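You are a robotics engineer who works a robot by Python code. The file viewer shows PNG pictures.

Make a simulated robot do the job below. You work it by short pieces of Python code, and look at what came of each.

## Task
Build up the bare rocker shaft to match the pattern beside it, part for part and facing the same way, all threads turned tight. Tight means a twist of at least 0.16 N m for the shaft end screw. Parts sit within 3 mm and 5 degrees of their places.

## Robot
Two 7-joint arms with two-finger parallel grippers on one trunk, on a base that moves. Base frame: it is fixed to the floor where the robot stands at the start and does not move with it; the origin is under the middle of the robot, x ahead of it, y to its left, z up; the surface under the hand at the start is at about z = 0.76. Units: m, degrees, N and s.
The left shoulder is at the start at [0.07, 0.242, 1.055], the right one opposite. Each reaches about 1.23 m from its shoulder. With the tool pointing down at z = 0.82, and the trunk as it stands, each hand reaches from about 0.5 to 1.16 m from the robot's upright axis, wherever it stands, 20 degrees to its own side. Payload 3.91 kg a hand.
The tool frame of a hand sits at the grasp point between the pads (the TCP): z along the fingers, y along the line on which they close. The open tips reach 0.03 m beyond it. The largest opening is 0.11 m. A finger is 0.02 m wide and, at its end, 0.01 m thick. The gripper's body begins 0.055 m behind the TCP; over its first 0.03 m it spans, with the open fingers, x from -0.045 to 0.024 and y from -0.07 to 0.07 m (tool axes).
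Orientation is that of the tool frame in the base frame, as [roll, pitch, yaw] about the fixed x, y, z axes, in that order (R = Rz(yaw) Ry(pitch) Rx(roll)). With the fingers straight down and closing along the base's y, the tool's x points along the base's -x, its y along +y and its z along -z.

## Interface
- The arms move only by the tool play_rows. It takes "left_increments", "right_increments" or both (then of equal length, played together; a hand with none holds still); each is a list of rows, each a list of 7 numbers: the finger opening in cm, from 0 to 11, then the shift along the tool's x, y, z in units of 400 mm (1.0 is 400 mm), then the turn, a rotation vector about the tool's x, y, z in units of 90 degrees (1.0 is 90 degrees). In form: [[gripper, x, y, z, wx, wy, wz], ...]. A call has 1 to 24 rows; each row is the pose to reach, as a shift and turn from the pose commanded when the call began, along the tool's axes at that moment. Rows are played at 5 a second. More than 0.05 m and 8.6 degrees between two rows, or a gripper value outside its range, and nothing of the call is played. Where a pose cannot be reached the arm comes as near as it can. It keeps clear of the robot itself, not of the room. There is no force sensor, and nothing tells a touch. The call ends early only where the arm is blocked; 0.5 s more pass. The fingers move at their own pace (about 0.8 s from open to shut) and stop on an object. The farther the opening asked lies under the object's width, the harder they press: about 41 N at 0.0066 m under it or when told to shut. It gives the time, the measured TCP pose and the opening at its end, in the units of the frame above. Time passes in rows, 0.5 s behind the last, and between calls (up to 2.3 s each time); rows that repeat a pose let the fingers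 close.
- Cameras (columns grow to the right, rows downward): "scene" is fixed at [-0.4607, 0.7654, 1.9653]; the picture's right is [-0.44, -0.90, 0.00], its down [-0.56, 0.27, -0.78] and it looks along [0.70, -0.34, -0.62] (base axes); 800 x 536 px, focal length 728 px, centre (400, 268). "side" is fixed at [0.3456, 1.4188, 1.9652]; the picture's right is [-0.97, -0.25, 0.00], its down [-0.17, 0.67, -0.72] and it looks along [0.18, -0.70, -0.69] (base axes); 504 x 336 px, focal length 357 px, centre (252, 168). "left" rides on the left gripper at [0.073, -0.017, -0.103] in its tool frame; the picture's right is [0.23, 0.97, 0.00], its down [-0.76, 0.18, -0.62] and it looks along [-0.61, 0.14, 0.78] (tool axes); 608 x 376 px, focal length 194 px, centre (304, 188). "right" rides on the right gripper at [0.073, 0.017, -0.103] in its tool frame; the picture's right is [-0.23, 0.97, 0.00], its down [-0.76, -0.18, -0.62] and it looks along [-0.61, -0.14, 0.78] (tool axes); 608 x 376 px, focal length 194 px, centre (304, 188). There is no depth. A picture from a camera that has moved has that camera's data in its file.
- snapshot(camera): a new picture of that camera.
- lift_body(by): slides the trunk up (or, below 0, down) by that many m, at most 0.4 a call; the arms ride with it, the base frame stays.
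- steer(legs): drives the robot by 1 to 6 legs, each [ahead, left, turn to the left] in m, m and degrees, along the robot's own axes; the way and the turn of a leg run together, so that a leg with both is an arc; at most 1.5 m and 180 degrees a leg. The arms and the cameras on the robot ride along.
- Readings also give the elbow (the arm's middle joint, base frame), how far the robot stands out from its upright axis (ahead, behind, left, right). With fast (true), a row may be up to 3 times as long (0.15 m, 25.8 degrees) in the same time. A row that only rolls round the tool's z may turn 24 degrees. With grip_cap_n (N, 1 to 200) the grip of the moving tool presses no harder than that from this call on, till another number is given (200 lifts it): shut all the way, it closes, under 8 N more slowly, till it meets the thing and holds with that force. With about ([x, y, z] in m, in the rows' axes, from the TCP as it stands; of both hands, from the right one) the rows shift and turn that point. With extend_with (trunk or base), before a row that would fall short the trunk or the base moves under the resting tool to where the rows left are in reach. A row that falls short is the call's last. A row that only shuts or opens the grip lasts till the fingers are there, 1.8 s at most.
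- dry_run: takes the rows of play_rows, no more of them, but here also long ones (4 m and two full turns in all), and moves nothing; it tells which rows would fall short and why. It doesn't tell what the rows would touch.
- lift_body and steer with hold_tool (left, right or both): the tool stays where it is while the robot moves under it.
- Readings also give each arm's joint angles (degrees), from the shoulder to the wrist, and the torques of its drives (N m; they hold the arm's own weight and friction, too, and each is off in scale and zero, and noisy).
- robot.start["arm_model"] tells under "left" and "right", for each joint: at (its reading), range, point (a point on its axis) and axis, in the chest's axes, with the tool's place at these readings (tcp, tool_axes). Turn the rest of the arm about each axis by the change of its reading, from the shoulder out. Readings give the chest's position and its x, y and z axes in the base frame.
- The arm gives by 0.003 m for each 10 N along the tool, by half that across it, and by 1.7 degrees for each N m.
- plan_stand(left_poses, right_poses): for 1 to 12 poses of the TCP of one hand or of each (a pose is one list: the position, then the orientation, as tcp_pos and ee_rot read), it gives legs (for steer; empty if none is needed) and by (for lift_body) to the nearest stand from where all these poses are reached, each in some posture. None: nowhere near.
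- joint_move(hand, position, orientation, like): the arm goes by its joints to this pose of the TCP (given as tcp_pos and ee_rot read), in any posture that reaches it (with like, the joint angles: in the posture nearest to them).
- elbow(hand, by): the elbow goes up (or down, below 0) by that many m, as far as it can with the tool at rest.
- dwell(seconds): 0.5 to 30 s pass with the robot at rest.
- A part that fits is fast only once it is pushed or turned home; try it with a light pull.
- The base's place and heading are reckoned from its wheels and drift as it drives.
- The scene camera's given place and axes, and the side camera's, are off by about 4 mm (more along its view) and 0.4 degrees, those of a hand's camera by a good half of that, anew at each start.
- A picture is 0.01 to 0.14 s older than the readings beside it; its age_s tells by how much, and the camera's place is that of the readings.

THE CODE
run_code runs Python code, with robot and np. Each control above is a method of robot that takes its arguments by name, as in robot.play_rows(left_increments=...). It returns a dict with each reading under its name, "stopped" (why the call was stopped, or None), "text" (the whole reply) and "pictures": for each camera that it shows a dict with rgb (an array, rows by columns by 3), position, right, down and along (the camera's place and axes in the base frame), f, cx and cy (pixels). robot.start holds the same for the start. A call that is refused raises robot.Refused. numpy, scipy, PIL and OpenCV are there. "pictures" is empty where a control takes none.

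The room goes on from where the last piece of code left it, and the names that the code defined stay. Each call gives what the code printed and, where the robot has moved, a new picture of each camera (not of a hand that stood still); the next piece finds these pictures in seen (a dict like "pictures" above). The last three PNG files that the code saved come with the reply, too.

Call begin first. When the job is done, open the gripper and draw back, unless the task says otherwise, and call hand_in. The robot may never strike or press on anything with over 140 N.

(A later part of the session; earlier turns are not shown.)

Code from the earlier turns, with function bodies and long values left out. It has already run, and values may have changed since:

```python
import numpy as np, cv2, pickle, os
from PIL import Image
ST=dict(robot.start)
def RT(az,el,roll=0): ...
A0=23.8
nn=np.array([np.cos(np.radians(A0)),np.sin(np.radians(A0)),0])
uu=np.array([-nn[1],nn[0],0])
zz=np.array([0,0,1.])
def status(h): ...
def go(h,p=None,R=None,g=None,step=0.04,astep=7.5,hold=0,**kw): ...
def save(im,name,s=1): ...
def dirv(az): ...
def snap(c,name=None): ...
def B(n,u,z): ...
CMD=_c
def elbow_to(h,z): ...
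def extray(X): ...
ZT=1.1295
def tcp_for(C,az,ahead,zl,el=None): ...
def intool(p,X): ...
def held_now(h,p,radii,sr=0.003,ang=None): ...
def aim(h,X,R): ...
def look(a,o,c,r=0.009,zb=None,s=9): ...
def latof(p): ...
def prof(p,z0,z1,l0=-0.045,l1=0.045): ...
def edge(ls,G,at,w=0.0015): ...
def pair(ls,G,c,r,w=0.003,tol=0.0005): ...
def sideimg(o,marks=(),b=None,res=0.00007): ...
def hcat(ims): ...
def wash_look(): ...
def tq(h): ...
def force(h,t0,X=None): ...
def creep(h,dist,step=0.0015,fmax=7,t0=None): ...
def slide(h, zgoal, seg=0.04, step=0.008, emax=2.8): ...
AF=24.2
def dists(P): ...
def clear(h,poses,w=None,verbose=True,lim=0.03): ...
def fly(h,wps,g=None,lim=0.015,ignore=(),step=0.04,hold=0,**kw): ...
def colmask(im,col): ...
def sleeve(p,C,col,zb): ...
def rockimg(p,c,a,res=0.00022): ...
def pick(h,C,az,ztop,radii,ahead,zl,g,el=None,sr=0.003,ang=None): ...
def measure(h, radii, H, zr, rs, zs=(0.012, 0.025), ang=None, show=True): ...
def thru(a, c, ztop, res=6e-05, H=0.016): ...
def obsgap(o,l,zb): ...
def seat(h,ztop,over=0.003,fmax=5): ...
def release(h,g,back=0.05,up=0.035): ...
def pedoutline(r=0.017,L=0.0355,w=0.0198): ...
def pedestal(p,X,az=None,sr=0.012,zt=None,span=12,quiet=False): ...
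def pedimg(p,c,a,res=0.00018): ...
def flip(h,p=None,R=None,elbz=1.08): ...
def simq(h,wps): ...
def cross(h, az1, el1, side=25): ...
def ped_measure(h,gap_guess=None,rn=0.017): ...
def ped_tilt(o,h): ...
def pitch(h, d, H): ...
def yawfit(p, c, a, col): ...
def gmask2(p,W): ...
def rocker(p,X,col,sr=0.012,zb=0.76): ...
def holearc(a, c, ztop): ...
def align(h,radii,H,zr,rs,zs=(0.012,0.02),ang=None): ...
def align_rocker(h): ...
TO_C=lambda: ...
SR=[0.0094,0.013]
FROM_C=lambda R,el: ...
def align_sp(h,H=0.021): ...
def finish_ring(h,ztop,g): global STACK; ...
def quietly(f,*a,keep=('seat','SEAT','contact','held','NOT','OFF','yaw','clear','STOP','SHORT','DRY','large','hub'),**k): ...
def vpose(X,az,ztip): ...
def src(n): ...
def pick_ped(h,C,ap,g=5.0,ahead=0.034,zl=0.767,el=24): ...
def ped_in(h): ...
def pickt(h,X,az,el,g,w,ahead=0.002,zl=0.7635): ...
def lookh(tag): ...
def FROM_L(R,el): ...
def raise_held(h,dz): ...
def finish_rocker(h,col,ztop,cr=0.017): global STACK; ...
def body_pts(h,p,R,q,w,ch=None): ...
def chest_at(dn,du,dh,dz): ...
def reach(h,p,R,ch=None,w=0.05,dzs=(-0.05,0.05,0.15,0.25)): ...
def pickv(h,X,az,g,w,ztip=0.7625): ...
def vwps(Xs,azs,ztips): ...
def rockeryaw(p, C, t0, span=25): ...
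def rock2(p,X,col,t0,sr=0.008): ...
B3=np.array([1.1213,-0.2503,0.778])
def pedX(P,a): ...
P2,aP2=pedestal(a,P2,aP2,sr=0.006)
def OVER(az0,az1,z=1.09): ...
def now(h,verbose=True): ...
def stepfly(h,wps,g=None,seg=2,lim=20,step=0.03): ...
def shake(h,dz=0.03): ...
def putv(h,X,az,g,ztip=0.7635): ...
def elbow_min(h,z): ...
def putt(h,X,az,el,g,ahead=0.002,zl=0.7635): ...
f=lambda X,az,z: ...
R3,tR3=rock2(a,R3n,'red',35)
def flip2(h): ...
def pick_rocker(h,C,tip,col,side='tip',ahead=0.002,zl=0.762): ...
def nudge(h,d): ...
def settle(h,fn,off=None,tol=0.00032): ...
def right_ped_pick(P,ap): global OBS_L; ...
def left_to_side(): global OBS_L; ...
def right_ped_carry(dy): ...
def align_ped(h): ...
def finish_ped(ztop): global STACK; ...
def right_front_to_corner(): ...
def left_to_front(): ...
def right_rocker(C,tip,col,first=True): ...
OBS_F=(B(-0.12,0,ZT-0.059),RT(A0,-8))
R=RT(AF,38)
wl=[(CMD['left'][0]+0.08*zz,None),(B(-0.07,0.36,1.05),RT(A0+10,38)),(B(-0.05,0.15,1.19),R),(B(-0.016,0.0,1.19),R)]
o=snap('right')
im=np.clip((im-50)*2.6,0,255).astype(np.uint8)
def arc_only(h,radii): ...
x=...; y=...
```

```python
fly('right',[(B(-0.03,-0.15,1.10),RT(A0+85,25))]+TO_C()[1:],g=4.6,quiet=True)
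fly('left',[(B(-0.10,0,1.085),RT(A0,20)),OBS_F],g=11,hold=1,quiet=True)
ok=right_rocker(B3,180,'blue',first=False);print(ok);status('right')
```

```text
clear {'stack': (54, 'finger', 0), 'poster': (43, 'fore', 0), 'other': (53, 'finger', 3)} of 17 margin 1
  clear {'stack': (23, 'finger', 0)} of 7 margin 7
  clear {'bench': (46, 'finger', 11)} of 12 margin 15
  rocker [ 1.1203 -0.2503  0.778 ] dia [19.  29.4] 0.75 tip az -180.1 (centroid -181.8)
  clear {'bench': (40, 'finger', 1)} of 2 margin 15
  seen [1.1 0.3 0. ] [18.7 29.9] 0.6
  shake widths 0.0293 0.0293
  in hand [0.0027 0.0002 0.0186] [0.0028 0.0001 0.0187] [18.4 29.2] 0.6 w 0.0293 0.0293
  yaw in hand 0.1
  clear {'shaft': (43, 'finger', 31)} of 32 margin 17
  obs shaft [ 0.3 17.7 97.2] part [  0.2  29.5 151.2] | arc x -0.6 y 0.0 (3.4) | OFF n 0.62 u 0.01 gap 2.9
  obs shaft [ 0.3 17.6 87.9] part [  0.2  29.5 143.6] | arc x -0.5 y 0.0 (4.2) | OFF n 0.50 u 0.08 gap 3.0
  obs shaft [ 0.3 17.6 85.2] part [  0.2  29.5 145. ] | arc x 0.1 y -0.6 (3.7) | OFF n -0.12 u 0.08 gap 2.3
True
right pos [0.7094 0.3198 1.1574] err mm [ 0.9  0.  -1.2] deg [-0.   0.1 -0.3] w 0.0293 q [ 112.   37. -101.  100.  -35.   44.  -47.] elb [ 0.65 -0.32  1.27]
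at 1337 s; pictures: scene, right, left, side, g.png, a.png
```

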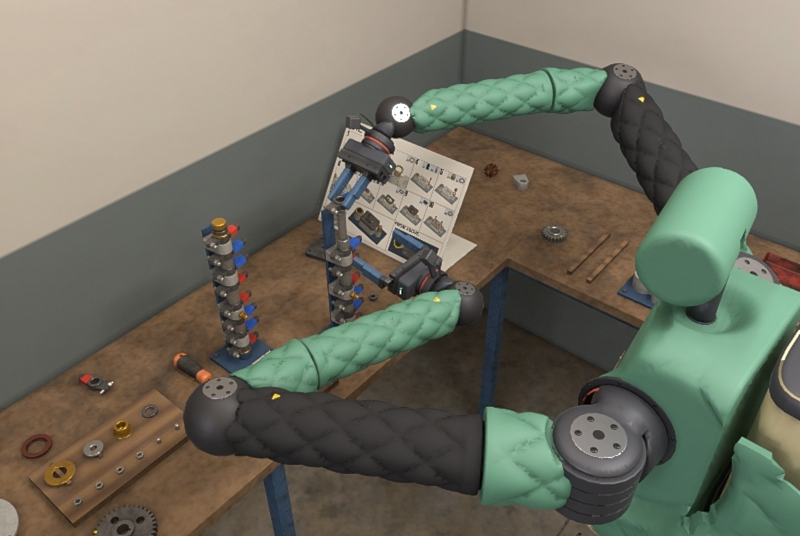

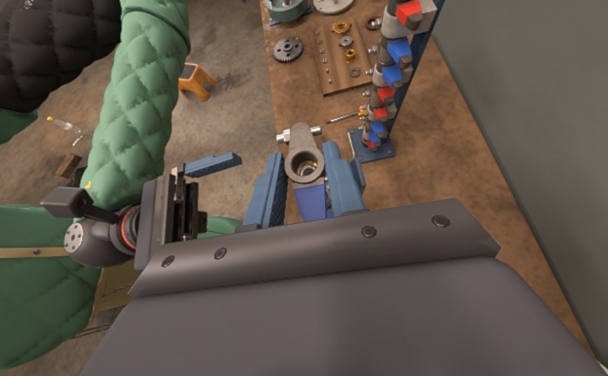

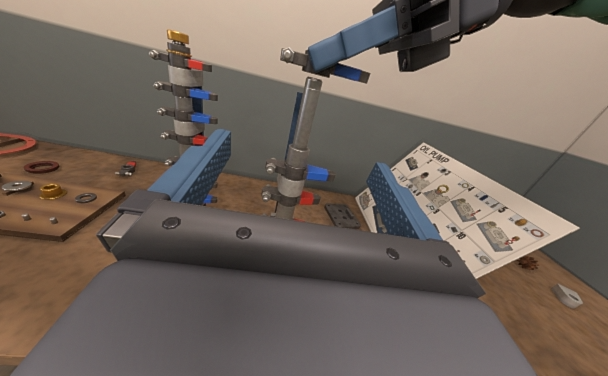

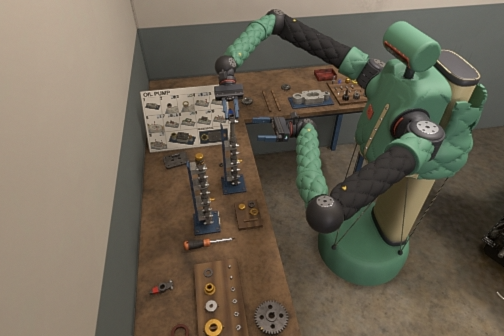

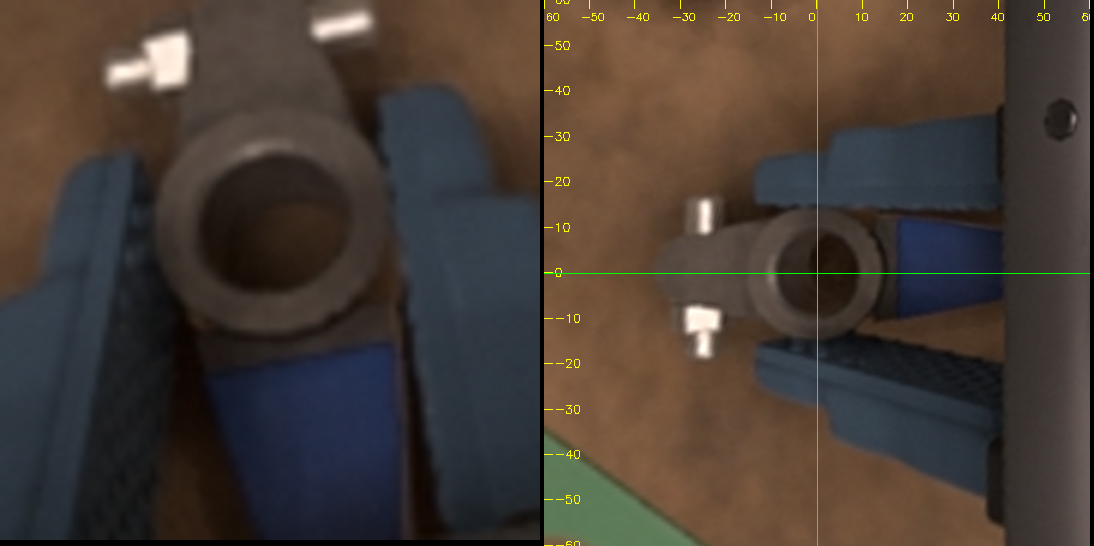

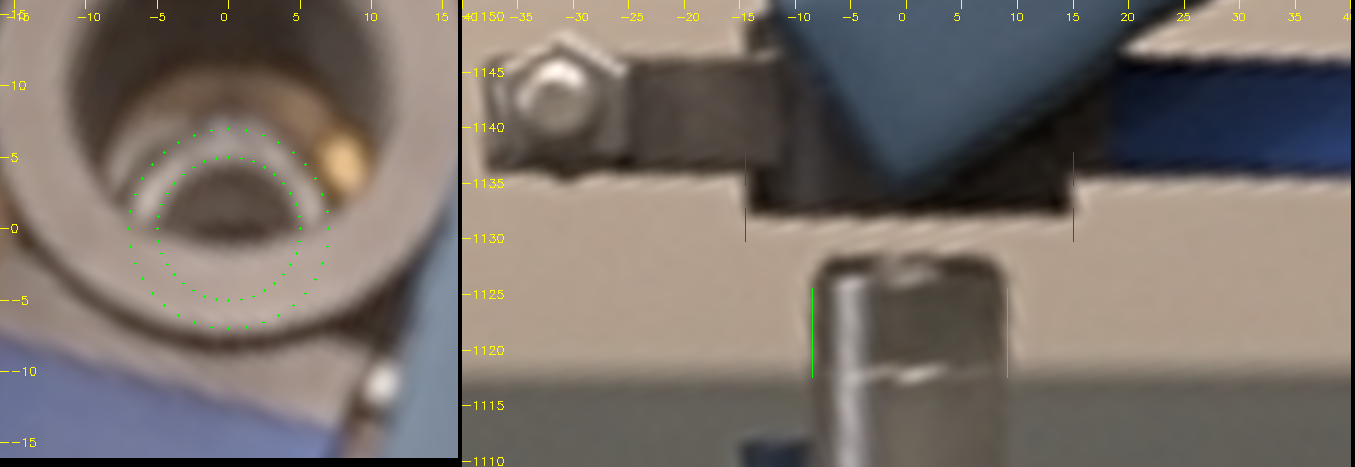

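```python
ok=quietly(finish_rocker,'right','blue',1.070,0.018);print(ok);status('right')
import shutil;shutil.copy('a.png','r.png')
assert ok
dy=right_ped_pick(P2,aP2);status('right')
left_to_side();elbow_min('left',1.02)
```

```text
clear {'shaft': (3, 'finger', 0), 'stack': (4, 'finger', 1), 'other': (32, 'body', 1)} of 2 margin 43
 z 1.0769 F n,u,z [0.2 0.3 5.4] err [ 0.9 -1.3  1.4]
contact
  seat ref z 1.0688125
  hub [0.0008 0.0003 1.07  ] [0.0148] yaw err -0.5
True
right pos [0.7237 0.281  1.1208] err mm [-0.5 -2.  -0.1] deg [ 0.1 -0.  -0.4] w 0.0553 q [ 111.   41. -103.  102.  -37.   45.  -50.] elb [ 0.65 -0.35  1.25]
  clear {'shaft': (42, 'finger', 0), 'stack': (8, 'finger', 0), 'other': (33, 'finger', 1)} of 22 margin 22
Traceback (most recent call last):
  File "code169", line 4, in <module>
    dy=right_ped_pick(P2,aP2);status('right')
RuntimeError: too close {'stack': (np.float64(0.008217756674223723), 'finger', 0)}
at 1351 s; pictures: scene, right, side, a.png, r.png
```

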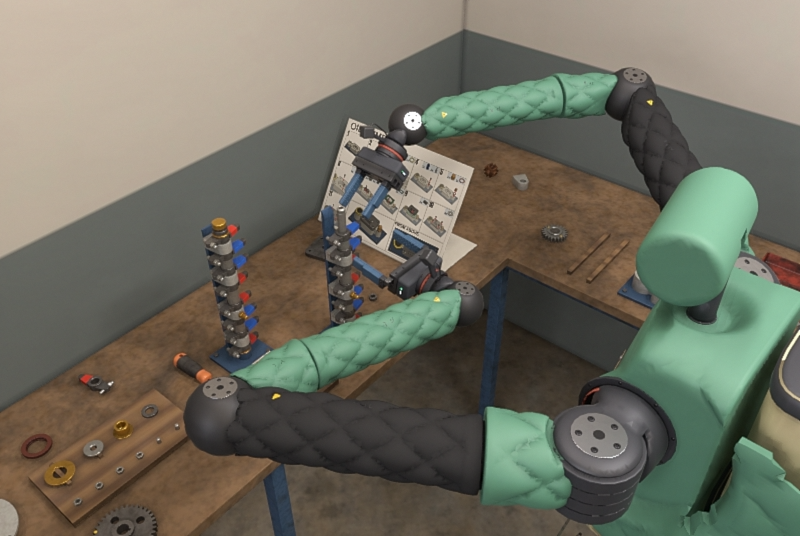

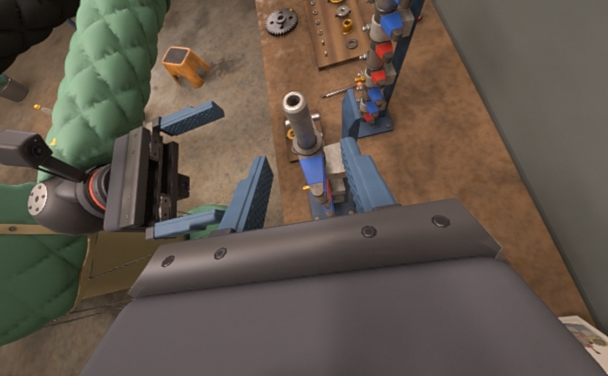

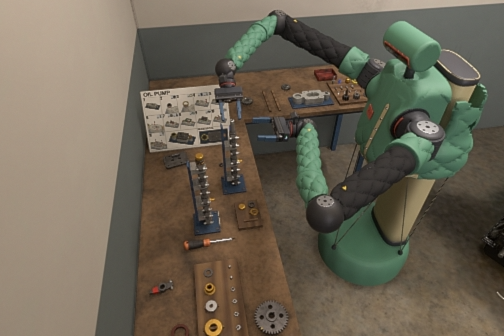

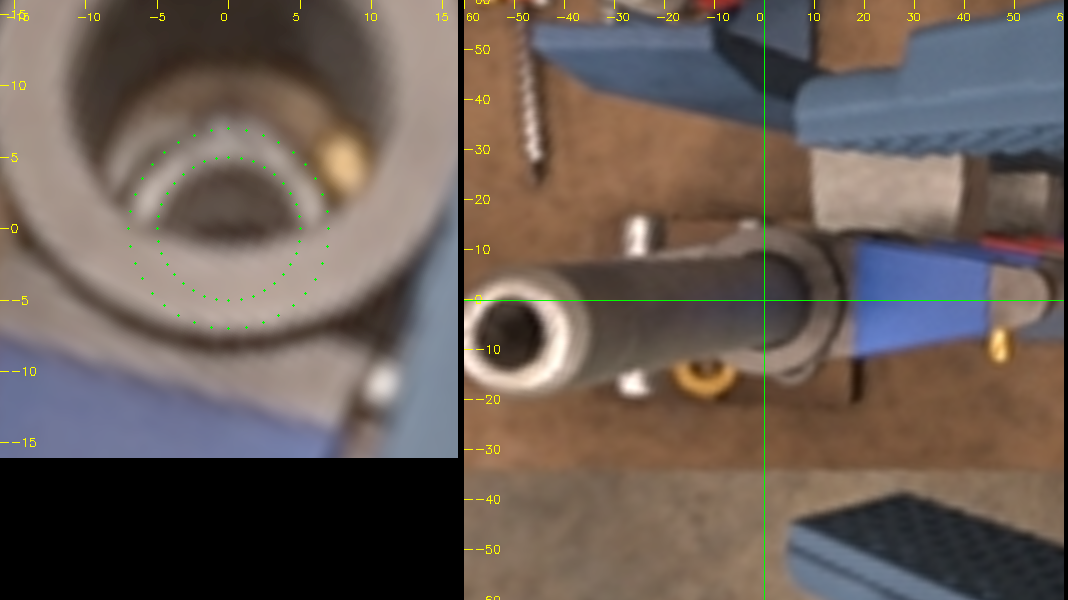

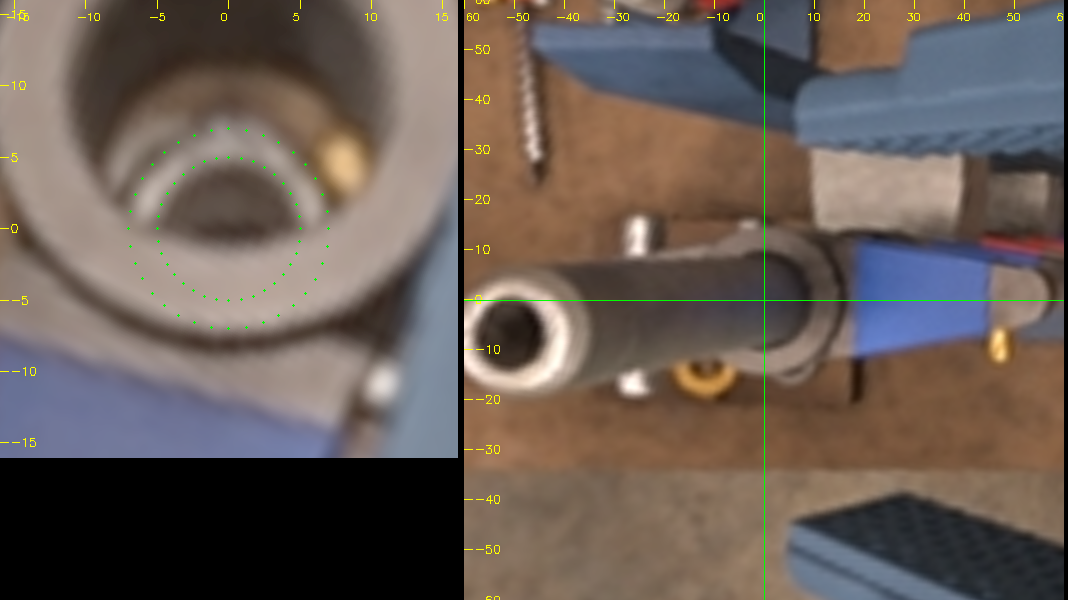

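```python
_TC=TO_C()
def TO_C(): return [(B(-0.02,-0.14,1.16),_TC[0][1])]+_TC[1:]
dy=right_ped_pick(P2,aP2);status('right')
left_to_side();elbow_min('left',1.02)
right_ped_carry(dy)
ok=settle('right',align_ped);print(ok);status('right')
```

```text
clear {'shaft': (45, 'finger', 0), 'stack': (43, 'finger', 0), 'other': (56, 'finger', 0)} of 21 margin 23
  like [ 116.   85. -109.  108.   62.  -56. -137.] margin 35
right pos [ 0.9564 -0.3166  1.0603] err mm [-0.4  0.5  0.3] deg [-0.2 -0.1 -0.2] w 0.0502 q [ 119.   85. -112.  108.   62.  -56. -136.] elb [ 0.42 -0.67  1.14]
  clear {} of 7 margin 27
  pedestal [ 1.0685 -0.3964  0.7845] dia [17.6] 0.73 foot az -13.0 score 29
  pedestal [ 1.0689 -0.3957  0.7845] dia [18.2] 0.93 foot az -12.5 score 37
  widths 0.0401 0.0397 0.0394
  pedestal [ 1.0695 -0.3969  0.7847] dia [18.] 0.97 foot az -12.5 score 28
  pedestal [ 1.0687 -0.3964  0.8152] dia [18.] 0.99 foot az -12.5 score 24
  in hand [-0.0082  0.0001 -0.01  ] [-0.0083  0.0001 -0.0101] w 0.0394
  yaw in hand 0.2
  shake widths 0.0394 0.0394
  pedestal [ 1.0692 -0.3965  0.8147] dia [18.] 0.99 foot az -12.8 score 23
  after shake [-0.0083  0.0001 -0.0101] [-0.0083  0.0001 -0.0101]
right pos [ 1.0818 -0.3995  0.818 ] err mm [ 0.8 -0.7 -0.3] deg [ 0.2  0.1 -0.3] w 0.0394 q [  90.   74. -113.   89.   12.  -45.  -81.] elb [ 0.51 -0.61  1.1 ]
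  clear {'pattern': (41, 'body', 13)} of 14 margin 2
left pos [0.6339 0.4463 1.0719] err mm [ 0.1 -1.3  1.4] deg [ 0.   0.2 -0. ] w 0.1097 q [ 52.  54. -45. 106. -23.  46. -74.] elb [0.08 0.75 0.92]
  clear {'shaft': (44, 'finger', 34)} of 36 margin 5
  foot -38.61 (50) OFF n by foot -1.10
  yaw err -0.2 in hand [-0.0083  0.0002 -0.0101] obs shaft [-0.95 17.51 14.55] nose 17.07 (62) OFF n -1.10 gap 2.5
  arc x 0.7 y 0.8 (3.0) OFF n -1.10 u 0.38
  foot -39.36 (47) OFF n by foot -0.41
  yaw err -0.2 in hand [-0.0083  0.0002 -0.0102] obs shaft [-0.98 17.44 13.14] nose 16.69 (59) OFF n -0.41 gap 3.6
  arc x 0.5 y 0.7 (2.6) OFF n -0.41 u 0.39
  foot -39.42 (50) OFF n by foot -0.24
  yaw err -0.2 in hand [-0.0083  0.0001 -0.0102] obs shaft [-0.88 17.47 14.1 ] nose 16.50 (54) OFF n -0.24 gap 3.4
  arc x 0.4 y 0.6 (2.5) OFF n -0.24 u 0.34
  foot -40.19 (51) OFF n by foot 0.45
  yaw err 0.0 in hand [-0.0083  0.0002 -0.0102] obs shaft [-0.94 17.52 14.66] nose 15.90 (59) OFF n 0.45 gap 2.6
  arc x 0.0 y -0.3 (2.3) OFF n 0.45 u 0.16
  foot -39.41 (62) OFF n by foot -0.20
  yaw err -0.2 in hand [-0.0083  0.0002 -0.0101] obs shaft [-0.97 17.52 14.99] nose 16.22 (58) OFF n -0.20 gap 2.7
  arc x -0.6 y 0.1 (1.9) OFF n -0.20 u -0.71
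False
right pos [0.7146 0.34   1.16  ] err mm [-0.  -0.3 -0.4] deg [ 0.3  0.1 -0.2] w 0.0394 q [111.  27. -97. 115.  41. -82. -87.] elb [ 0.67 -0.22  1.28]
at 1397 s; pictures: scene, right, left, side, a.png
```

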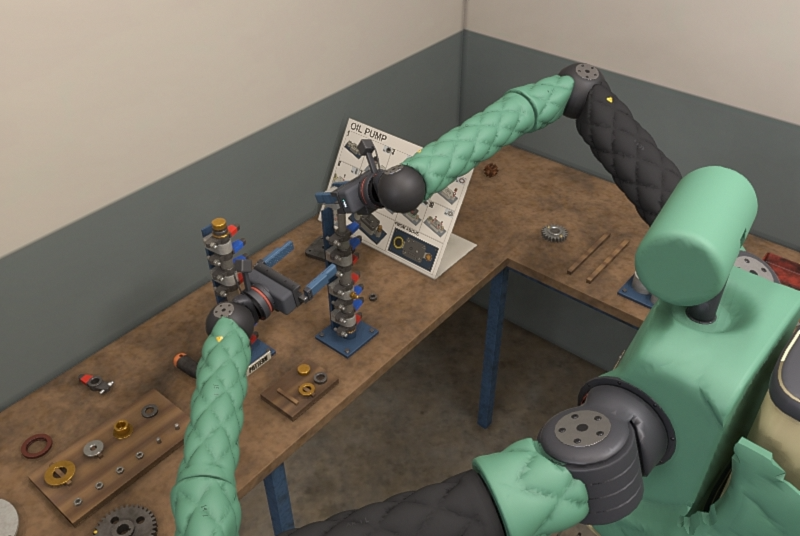

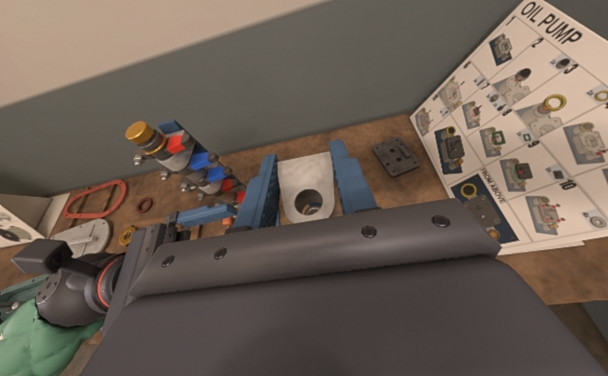

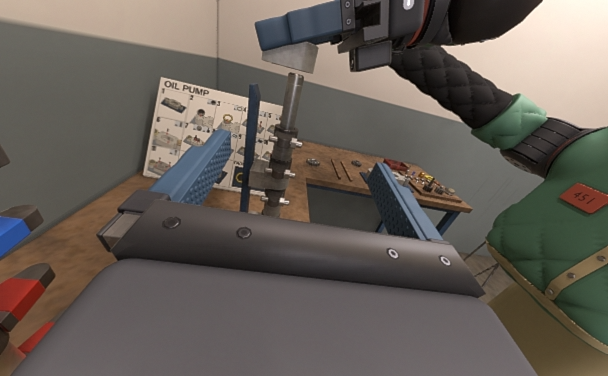

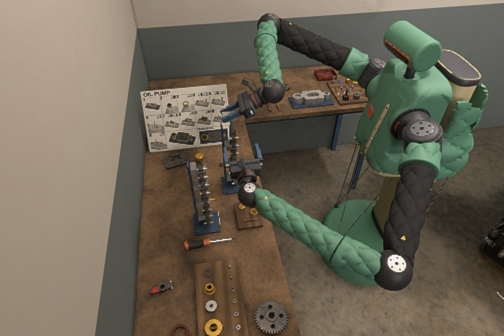

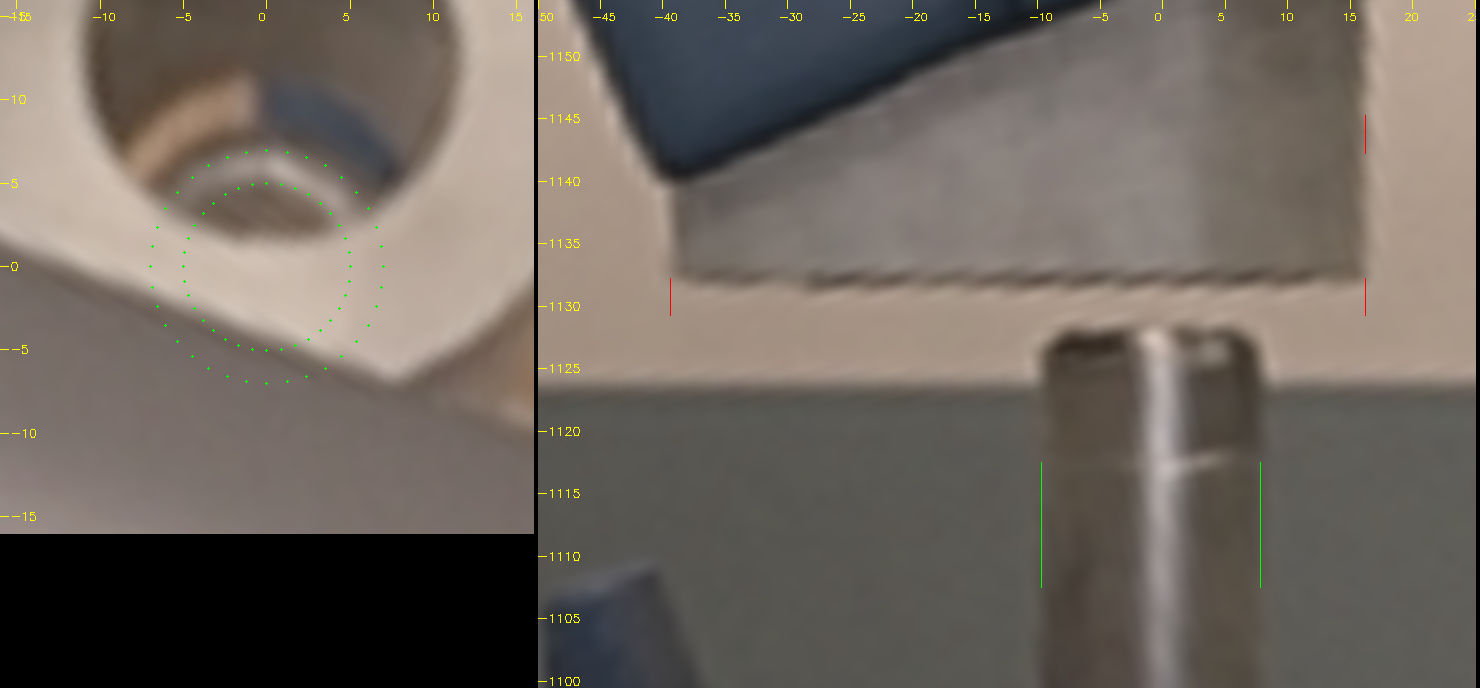

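```python
ok=settle('right',align_ped,0.6*(-0.0002*nn-0.0007*uu));print(ok)
if ok:
    ok=quietly(creep,'right',0.024,step=0.0012,fmax=4.5);print(ok,CMD['right'][0][2])
    ped_in('right')
    if ok: print(quietly(finish_ped,1.094))
```

```text
foot -40.78 (65) OFF n by foot 0.69
  yaw err -0.2 in hand [-0.0083  0.0002 -0.0102] obs shaft [-1.19 17.47 15.24] nose 15.12 (67) OFF n 0.69 gap 2.6
  arc x -0.4 y -1.1 (1.6) OFF n 0.69 u -0.19
  foot -39.13 (53) OFF n by foot -0.53
  yaw err -0.2 in hand [-0.0083  0.0002 -0.0102] obs shaft [-0.86 17.48 15.68] nose 16.56 (62) OFF n -0.53 gap 3.3
  arc x 0.4 y 0.5 (2.5) OFF n -0.53 u 0.24
  foot -39.44 (58) OFF n by foot -0.12
  yaw err 0.0 in hand [-0.0083  0.0002 -0.0101] obs shaft [-0.83 17.49 14.26] nose 16.38 (55) OFF n -0.12 gap 3.5
  arc x -0.1 y 0.3 (2.1) OFF n -0.12 u -0.15
True
 z 1.1592 F n,u,z [ 2.2  0.6 -0.9] err [-0.3 -1.2  0.3]
 z 1.1580 F n,u,z [-0.4 -0.4 -0.6] err [-1.  -0.9  1.2]
 z 1.1568 F n,u,z [ 3.   1.  -1.8] err [-0.3 -0.5 -0. ]
 z 1.1556 F n,u,z [ 2.7  1.  -1.2] err [-0.8  0.6  0.4]
 z 1.1544 F n,u,z [ 2.1 -0.1 -0.8] err [0.7 0.3 1. ]
 z 1.1532 F n,u,z [ 2.   0.6 -0.5] err [-0.3  0.6 -0. ]
 z 1.1520 F n,u,z [ 1.4  0.6 -0.9] err [ 0.6 -1.  -0.9]
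 z 1.1508 F n,u,z [ 2.5  0.2 -0.9] err [-0.5 -0.5  2.1]
 z 1.1496 F n,u,z [ 2.2  1.  -1.7] err [-0.7  0.   0.2]
 z 1.1484 F n,u,z [ 3.5 -0.5 -0.8] err [-0.9  0.3 -0.2]
 z 1.1472 F n,u,z [2.2 0.  0.1] err [-0.7  0.  -0.7]
 z 1.1460 F n,u,z [-0.2 -0.4  2.5] err [-0.6  0.1  0.5]
 z 1.1448 F n,u,z [-0.4 -0.9  4.4] err [-0.6  0.2  1.7]
 z 1.1436 F n,u,z [2.6 3.  7.1] err [-0.5  0.2  2.9]
contact
False 1.1436470507061218
  nose OFF n -0.22 (79) arc [ 4.8  0.5 -0.8] zb 1.1174
at 1407 s; pictures: scene, right, side, a.png
```

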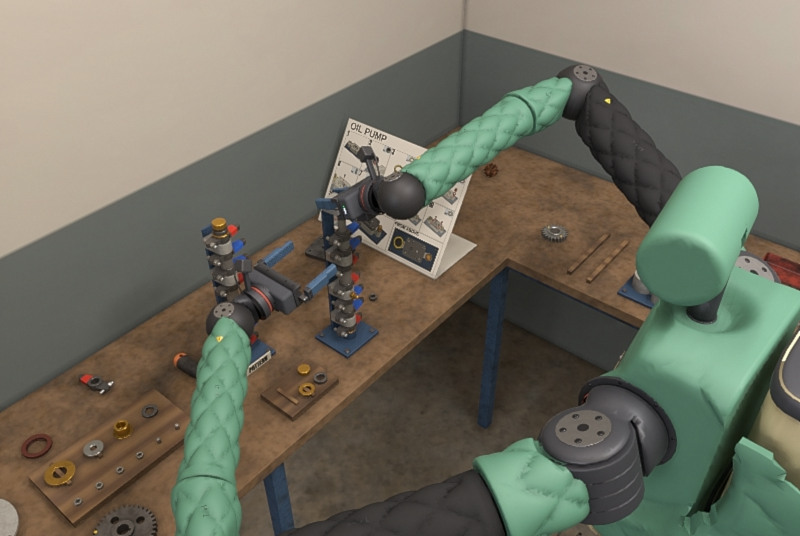

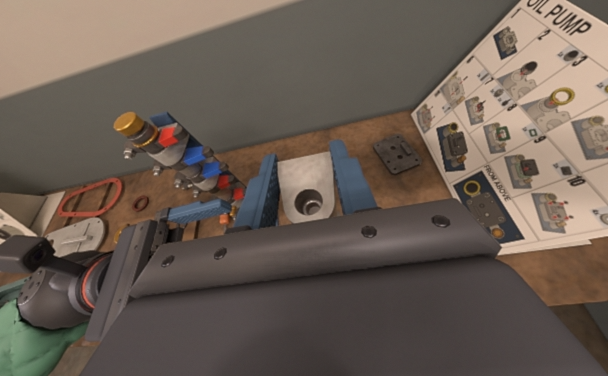

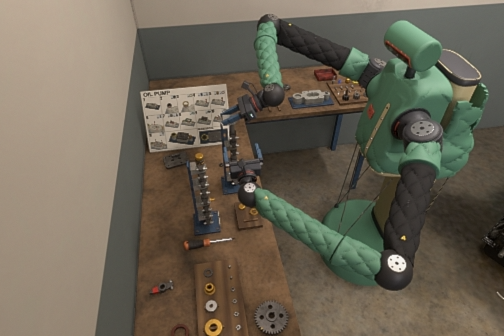

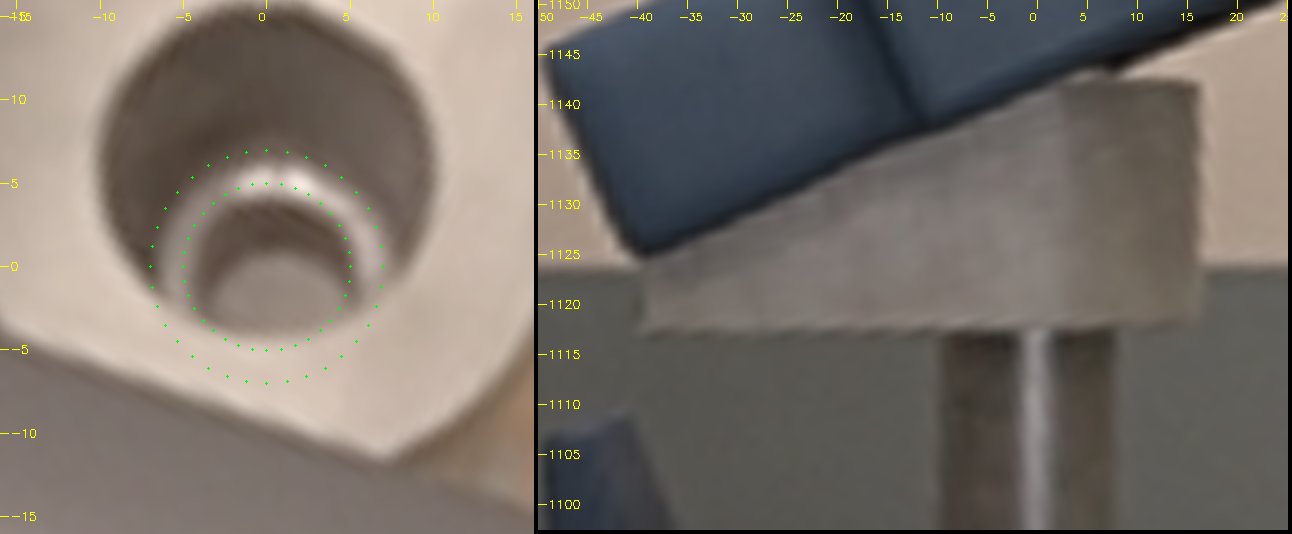

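```python
go('right',CMD['right'][0]+0.0045*zz+0.0002*nn-0.0004*uu,step=0.002,hold=1,quiet=True)
ped_in('right')
ok=quietly(creep,'right',0.012,step=0.001,fmax=4.5);print(ok,CMD['right'][0][2])
ped_in('right')
if ok: print(quietly(finish_ped,1.094))
```

```text
nose OFF n 0.32 (65) arc [ 4.72  0.4  -0.2 ] zb 1.1208
 z 1.1471 F n,u,z [-0.1  0.8 -0.4] err [-0.6 -0.3 -0.2]
 z 1.1461 F n,u,z [-0.6  1.   0.9] err [-0.7 -0.6  0.3]
 z 1.1451 F n,u,z [-2.  -0.3  5.1] err [-0.5 -0.3  1.3]
contact
False 1.145147050706122
  nose OFF n 0.12 (74) arc [ 4.4  0.1 -1. ] zb 1.118
at 1409 s; pictures: scene, side, a.png
```

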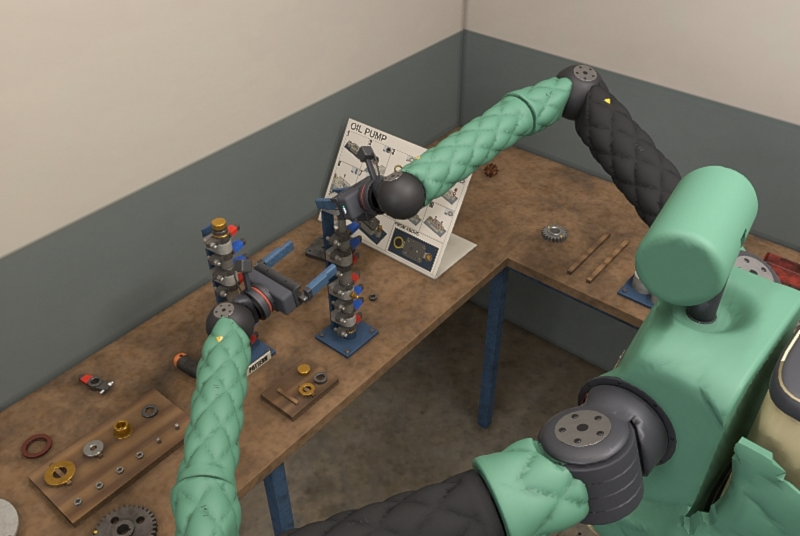

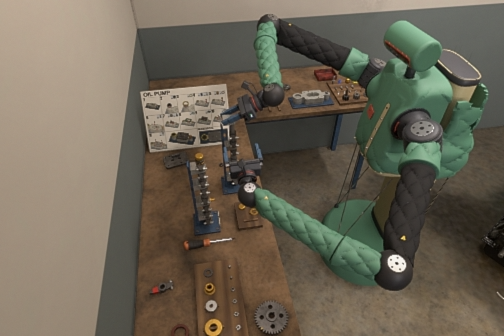

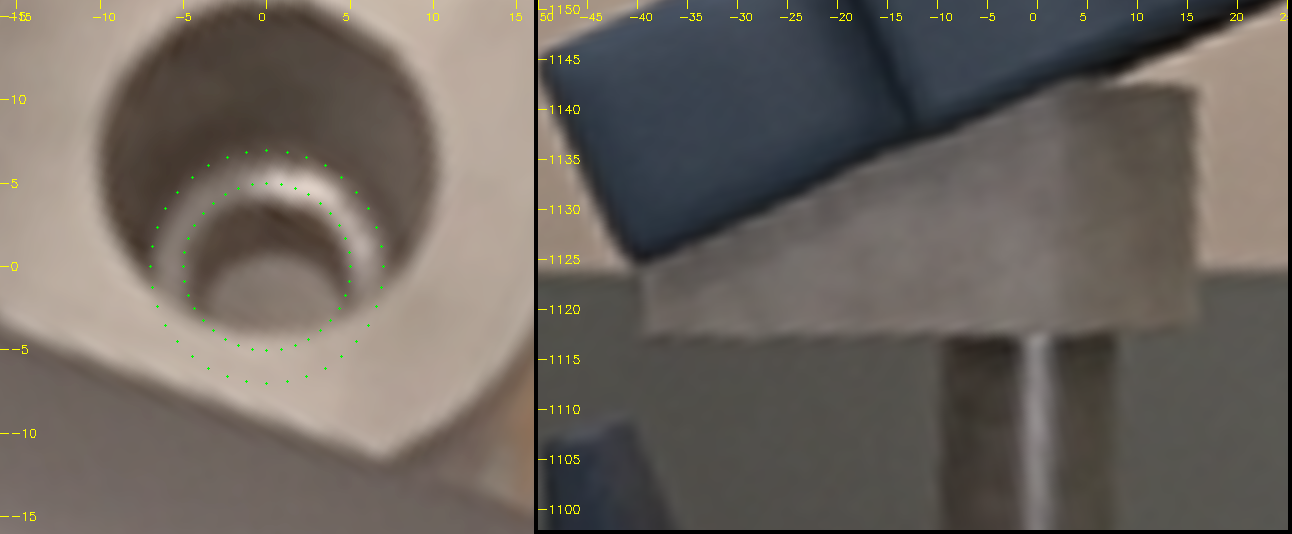

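```python
go('right',CMD['right'][0]+0.004*zz-0.0001*nn-0.0004*uu,step=0.002,hold=1,quiet=True)
ped_in('right')
ok=quietly(creep,'right',0.012,step=0.001,fmax=4.5);print(ok,CMD['right'][0][2])
ped_in('right')
if ok: print(quietly(finish_ped,1.094))
```

```text
nose OFF n -0.09 (74) arc [ 4.  -0.2 -0.4] zb 1.1205
True 1.1371470507061234
  nose OFF n 0.27 (70) arc [ 5.03 -0.5  -0.4 ] zb 1.1097
  clear {'pattern': (48, 'body', 0)} of 2 margin 38
  clear {'shaft': (3, 'finger', 0), 'stack': (9, 'finger', 0)} of 1 margin 29
 z 1.0963 F n,u,z [-0.2  0.1  5. ] err [0.2 0.6 2.3]
contact
  seat ref z 1.0928125
seat z 1.0951529492938767
yaw -0.75
True
at 1426 s; pictures: scene, right, left, side, a.png
```

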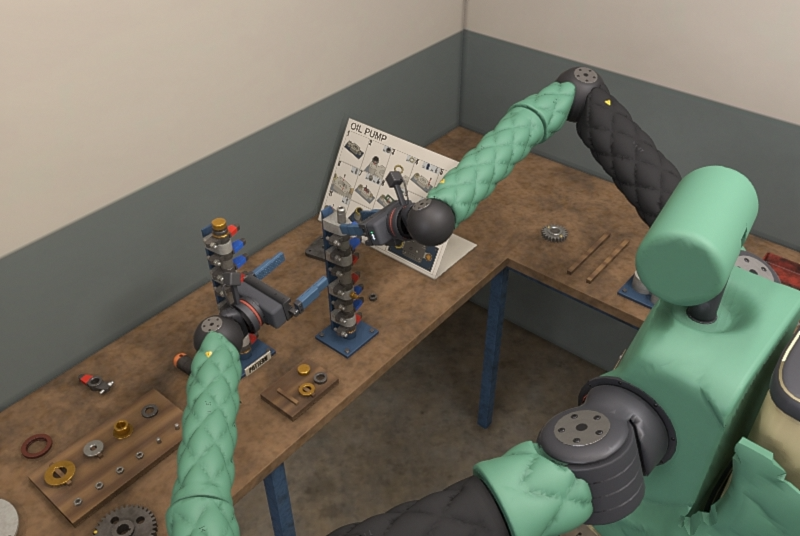

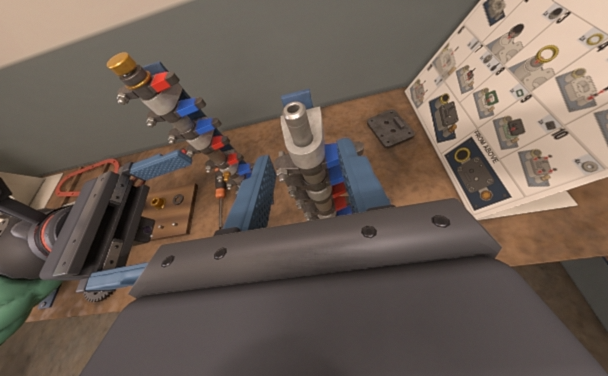

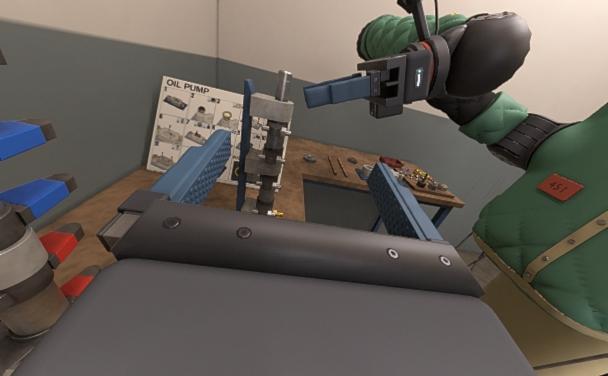

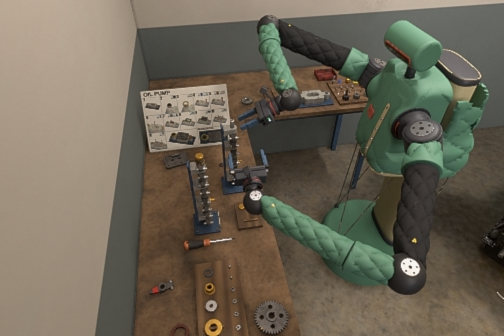

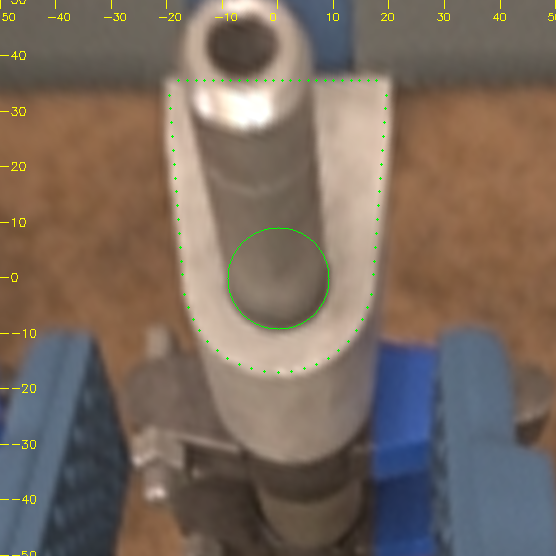

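```python
OBS_FR=(B(-0.125,0.0,ZT-0.059),RT(A0,-8))
p,R=tcp_for(R3,tR3,0.002,0.7615,45)
fly('left',[(B(-0.06,0.28,1.10),RT(A0-75,15)),(B(0.0,0.45,1.05),RT(A0-30,40)),(B(0.18,0.45,0.95),RT(A0+5,48)),(p+0.04*zz-0.025*dirv(tR3),R)],g=4.6,hold=1)
fly('right',[(B(-0.115,0,1.11),RT(A0,12)),OBS_FR],g=11,hold=1)
R3,t=rock2(snap('left'),R3,'red',35)
dy=pick_rocker('left',R3,(t+tR3)/2-0.7,'red',side='screw',zl=0.7612);status('left')
```

```text
clear {'bench': (45, 'finger', 21)} of 22 margin 31
left pos [0.7806 0.8691 0.8283] err mm [-1.2 -1.  -1.5] deg [-0.2 -0.   0.1] w 0.0462 q [  83.   50.  -95.   72. -128.   46.   55.] elb [0.18 0.75 1.07]
  clear {'stack': (24, 'finger', 0)} of 5 margin 7
right pos [0.5864 0.2863 1.0702] err mm [-1.   1.3 -0.3] deg [ 0.2 -0.   0.1] w 0.11 q [ 107.   21. -115.  134.   -2. -109.  -66.] elb [ 0.68 -0.16  1.26]
  rocker [0.8103 0.8925 0.778 ] dia [19.  29.6] 0.6 tip az 35.7 (centroid 34.1)
  clear {'bench': (40, 'finger', 1)} of 2 margin 20
  seen [ 0.4 -0.4  0. ] [19.7 29.5] 0.73
  shake widths 0.0296 0.0296
  in hand [ 0.0029 -0.0002  0.0182] [ 0.003  -0.0003  0.0183] [18.7 30.1] 0.62 w 0.0296 0.0296
  yaw in hand 1.0
left pos [0.7962 0.8821 0.8129] err mm [-0.2 -0.3  1.6] deg [-0.2  0.1  0.1] w 0.0296 q [  80.   50.  -94.   71. -145.   38.   67.] elb [0.17 0.75 1.05]
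at 1442 s; pictures: scene, right, left, side, g.png
```

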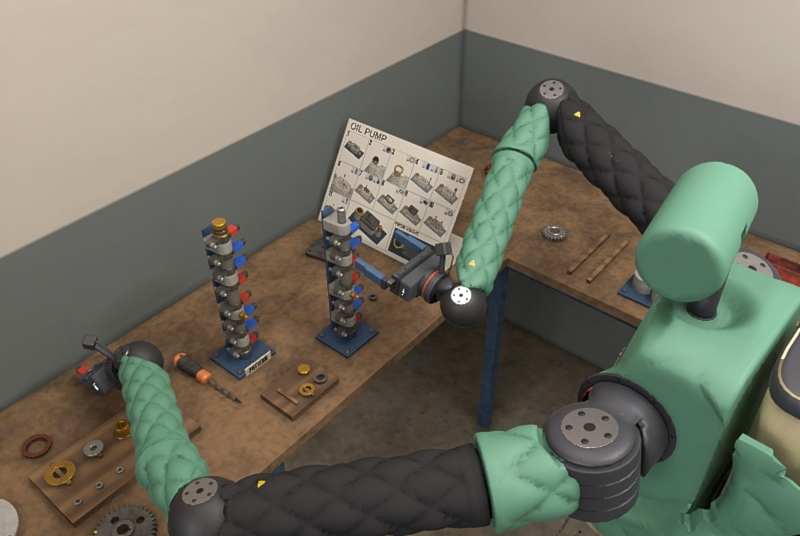

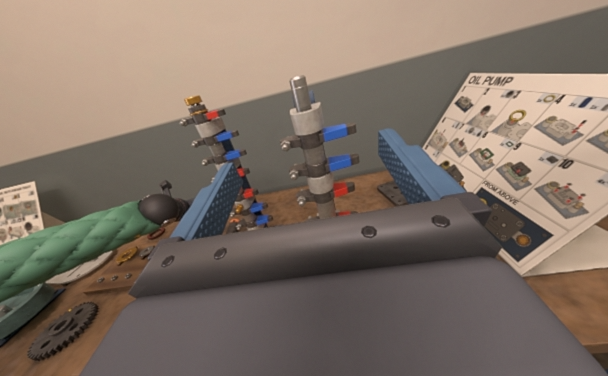

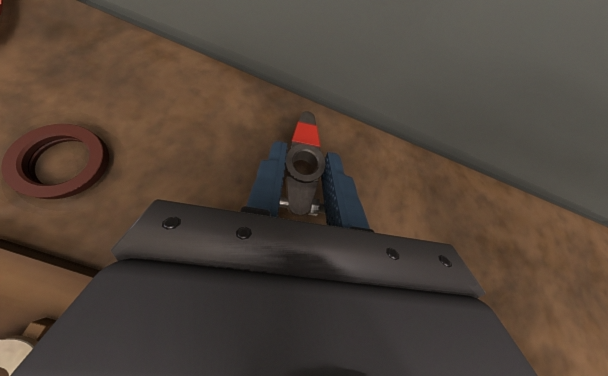

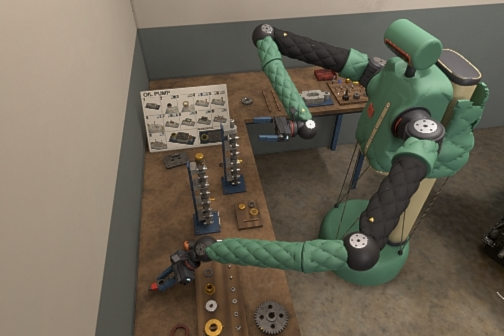

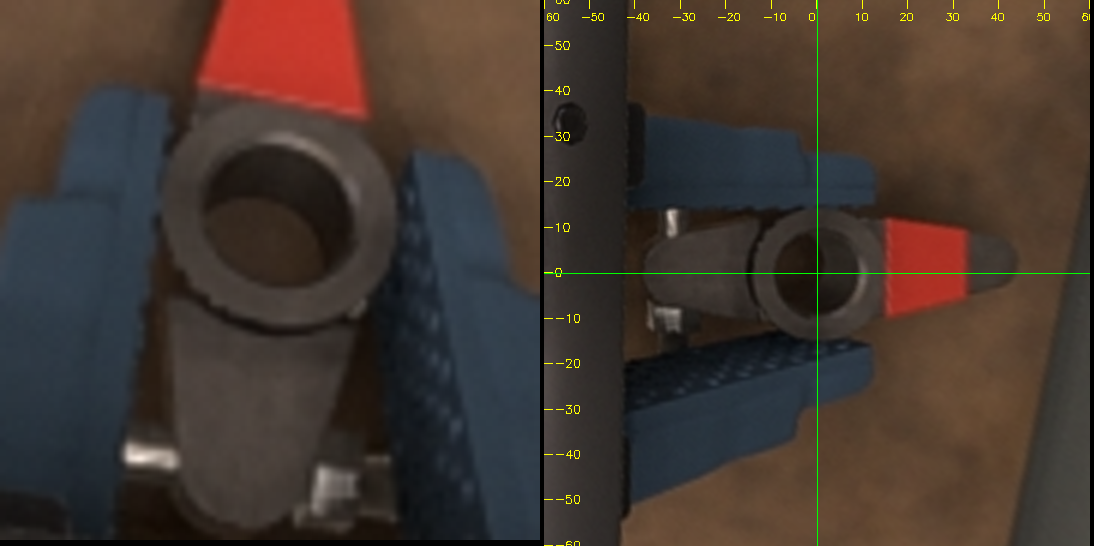

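```python
R=RT(AF-90-dy,34)
fly('left',[(CMD['left'][0]+0.06*zz,None)]+FROM_L(R,34),step=0.03,quiet=True)
assert ST['left_grip_width']>0.028
go('left',aim('left',B(0.001,0.0,ZT+0.018+0.003),R),step=0.008,hold=1,quiet=True)
ok=settle('left',align_rocker);print(ok)
```

```text
clear {'shaft': (45, 'finger', 31)} of 32 margin 22
  obs shaft [ 0.3 17.6 66.4] part [ 0.4 29.3 99.9] | arc x -0.1 y 0.0 (3.7) | OFF n -0.16 u -0.15 gap 3.2
True
at 1452 s; pictures: scene, left, side, a.png
```

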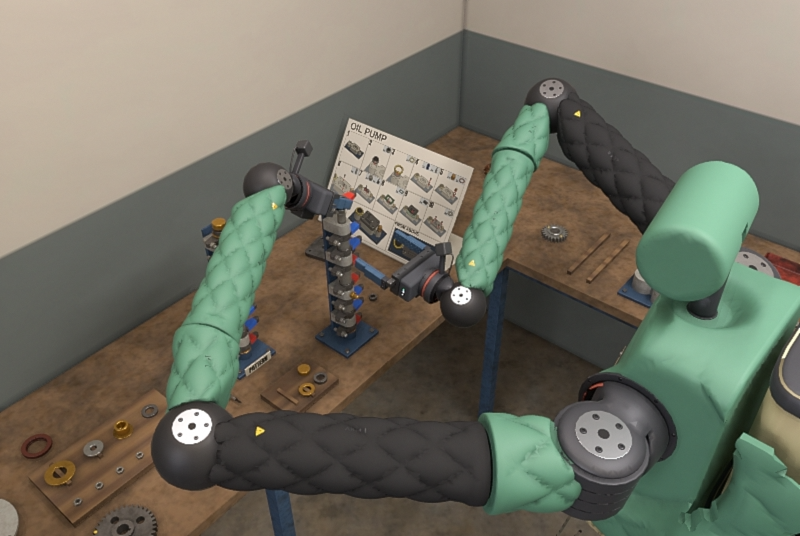

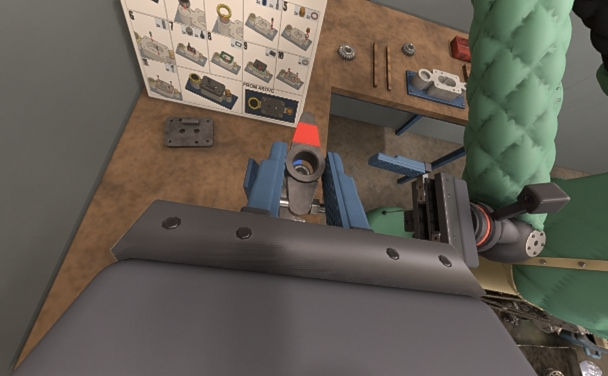

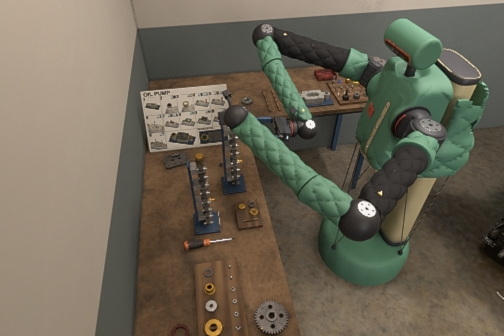

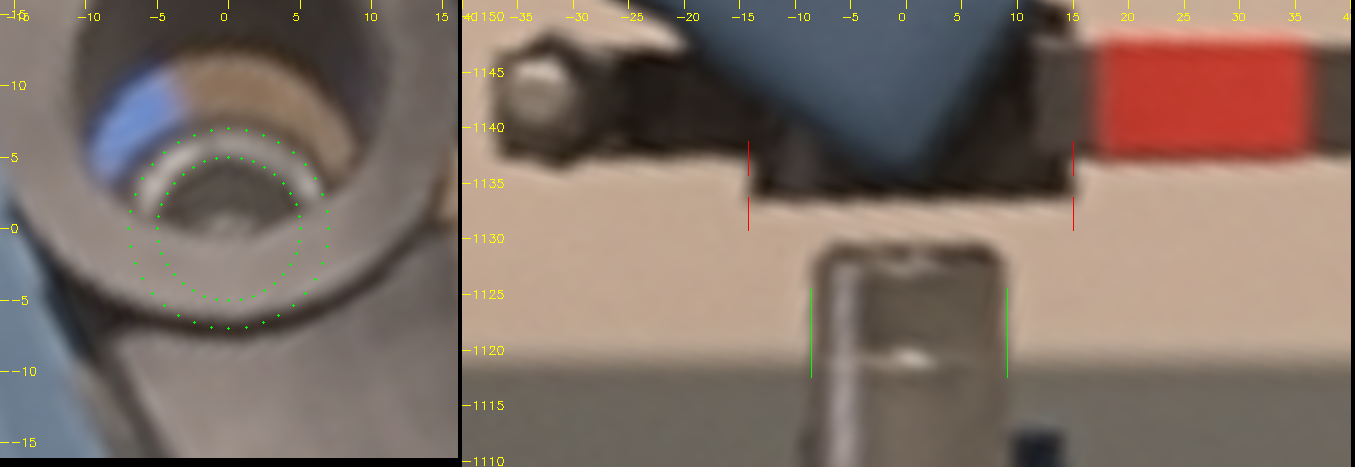

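```python
print(quietly(finish_rocker,'left','red',1.112,0.018));status('left')
o=snap('right');save(hcat([np.array(Image.open('a.png'))[:,460:],sideimg(o,b=(-0.05,0.065,1.01,1.14),res=0.0002)]),'a.png')
```

```text
clear {'shaft': (3, 'finger', 0), 'stack': (4, 'finger', 0), 'pattern': (42, 'body', 0)} of 1 margin 41
 z 1.1186 F n,u,z [0.5 0.3 3.8] err [-0.2 -0.2  2.2]
contact
  seat ref z 1.1108125
  hub [ 0.0009 -0.0006  1.112 ] [0.015] yaw err 21.9
True
left pos [0.6798 0.3894 1.1614] err mm [-0.2  1.4 -1.2] deg [-0.1  0.1  0. ] w 0.0551 q [ 99.  50. -83. 102. -49.  57. -42.] elb [0.17 0.75 1.18]
at 1463 s; pictures: scene, left, side, a.png
```

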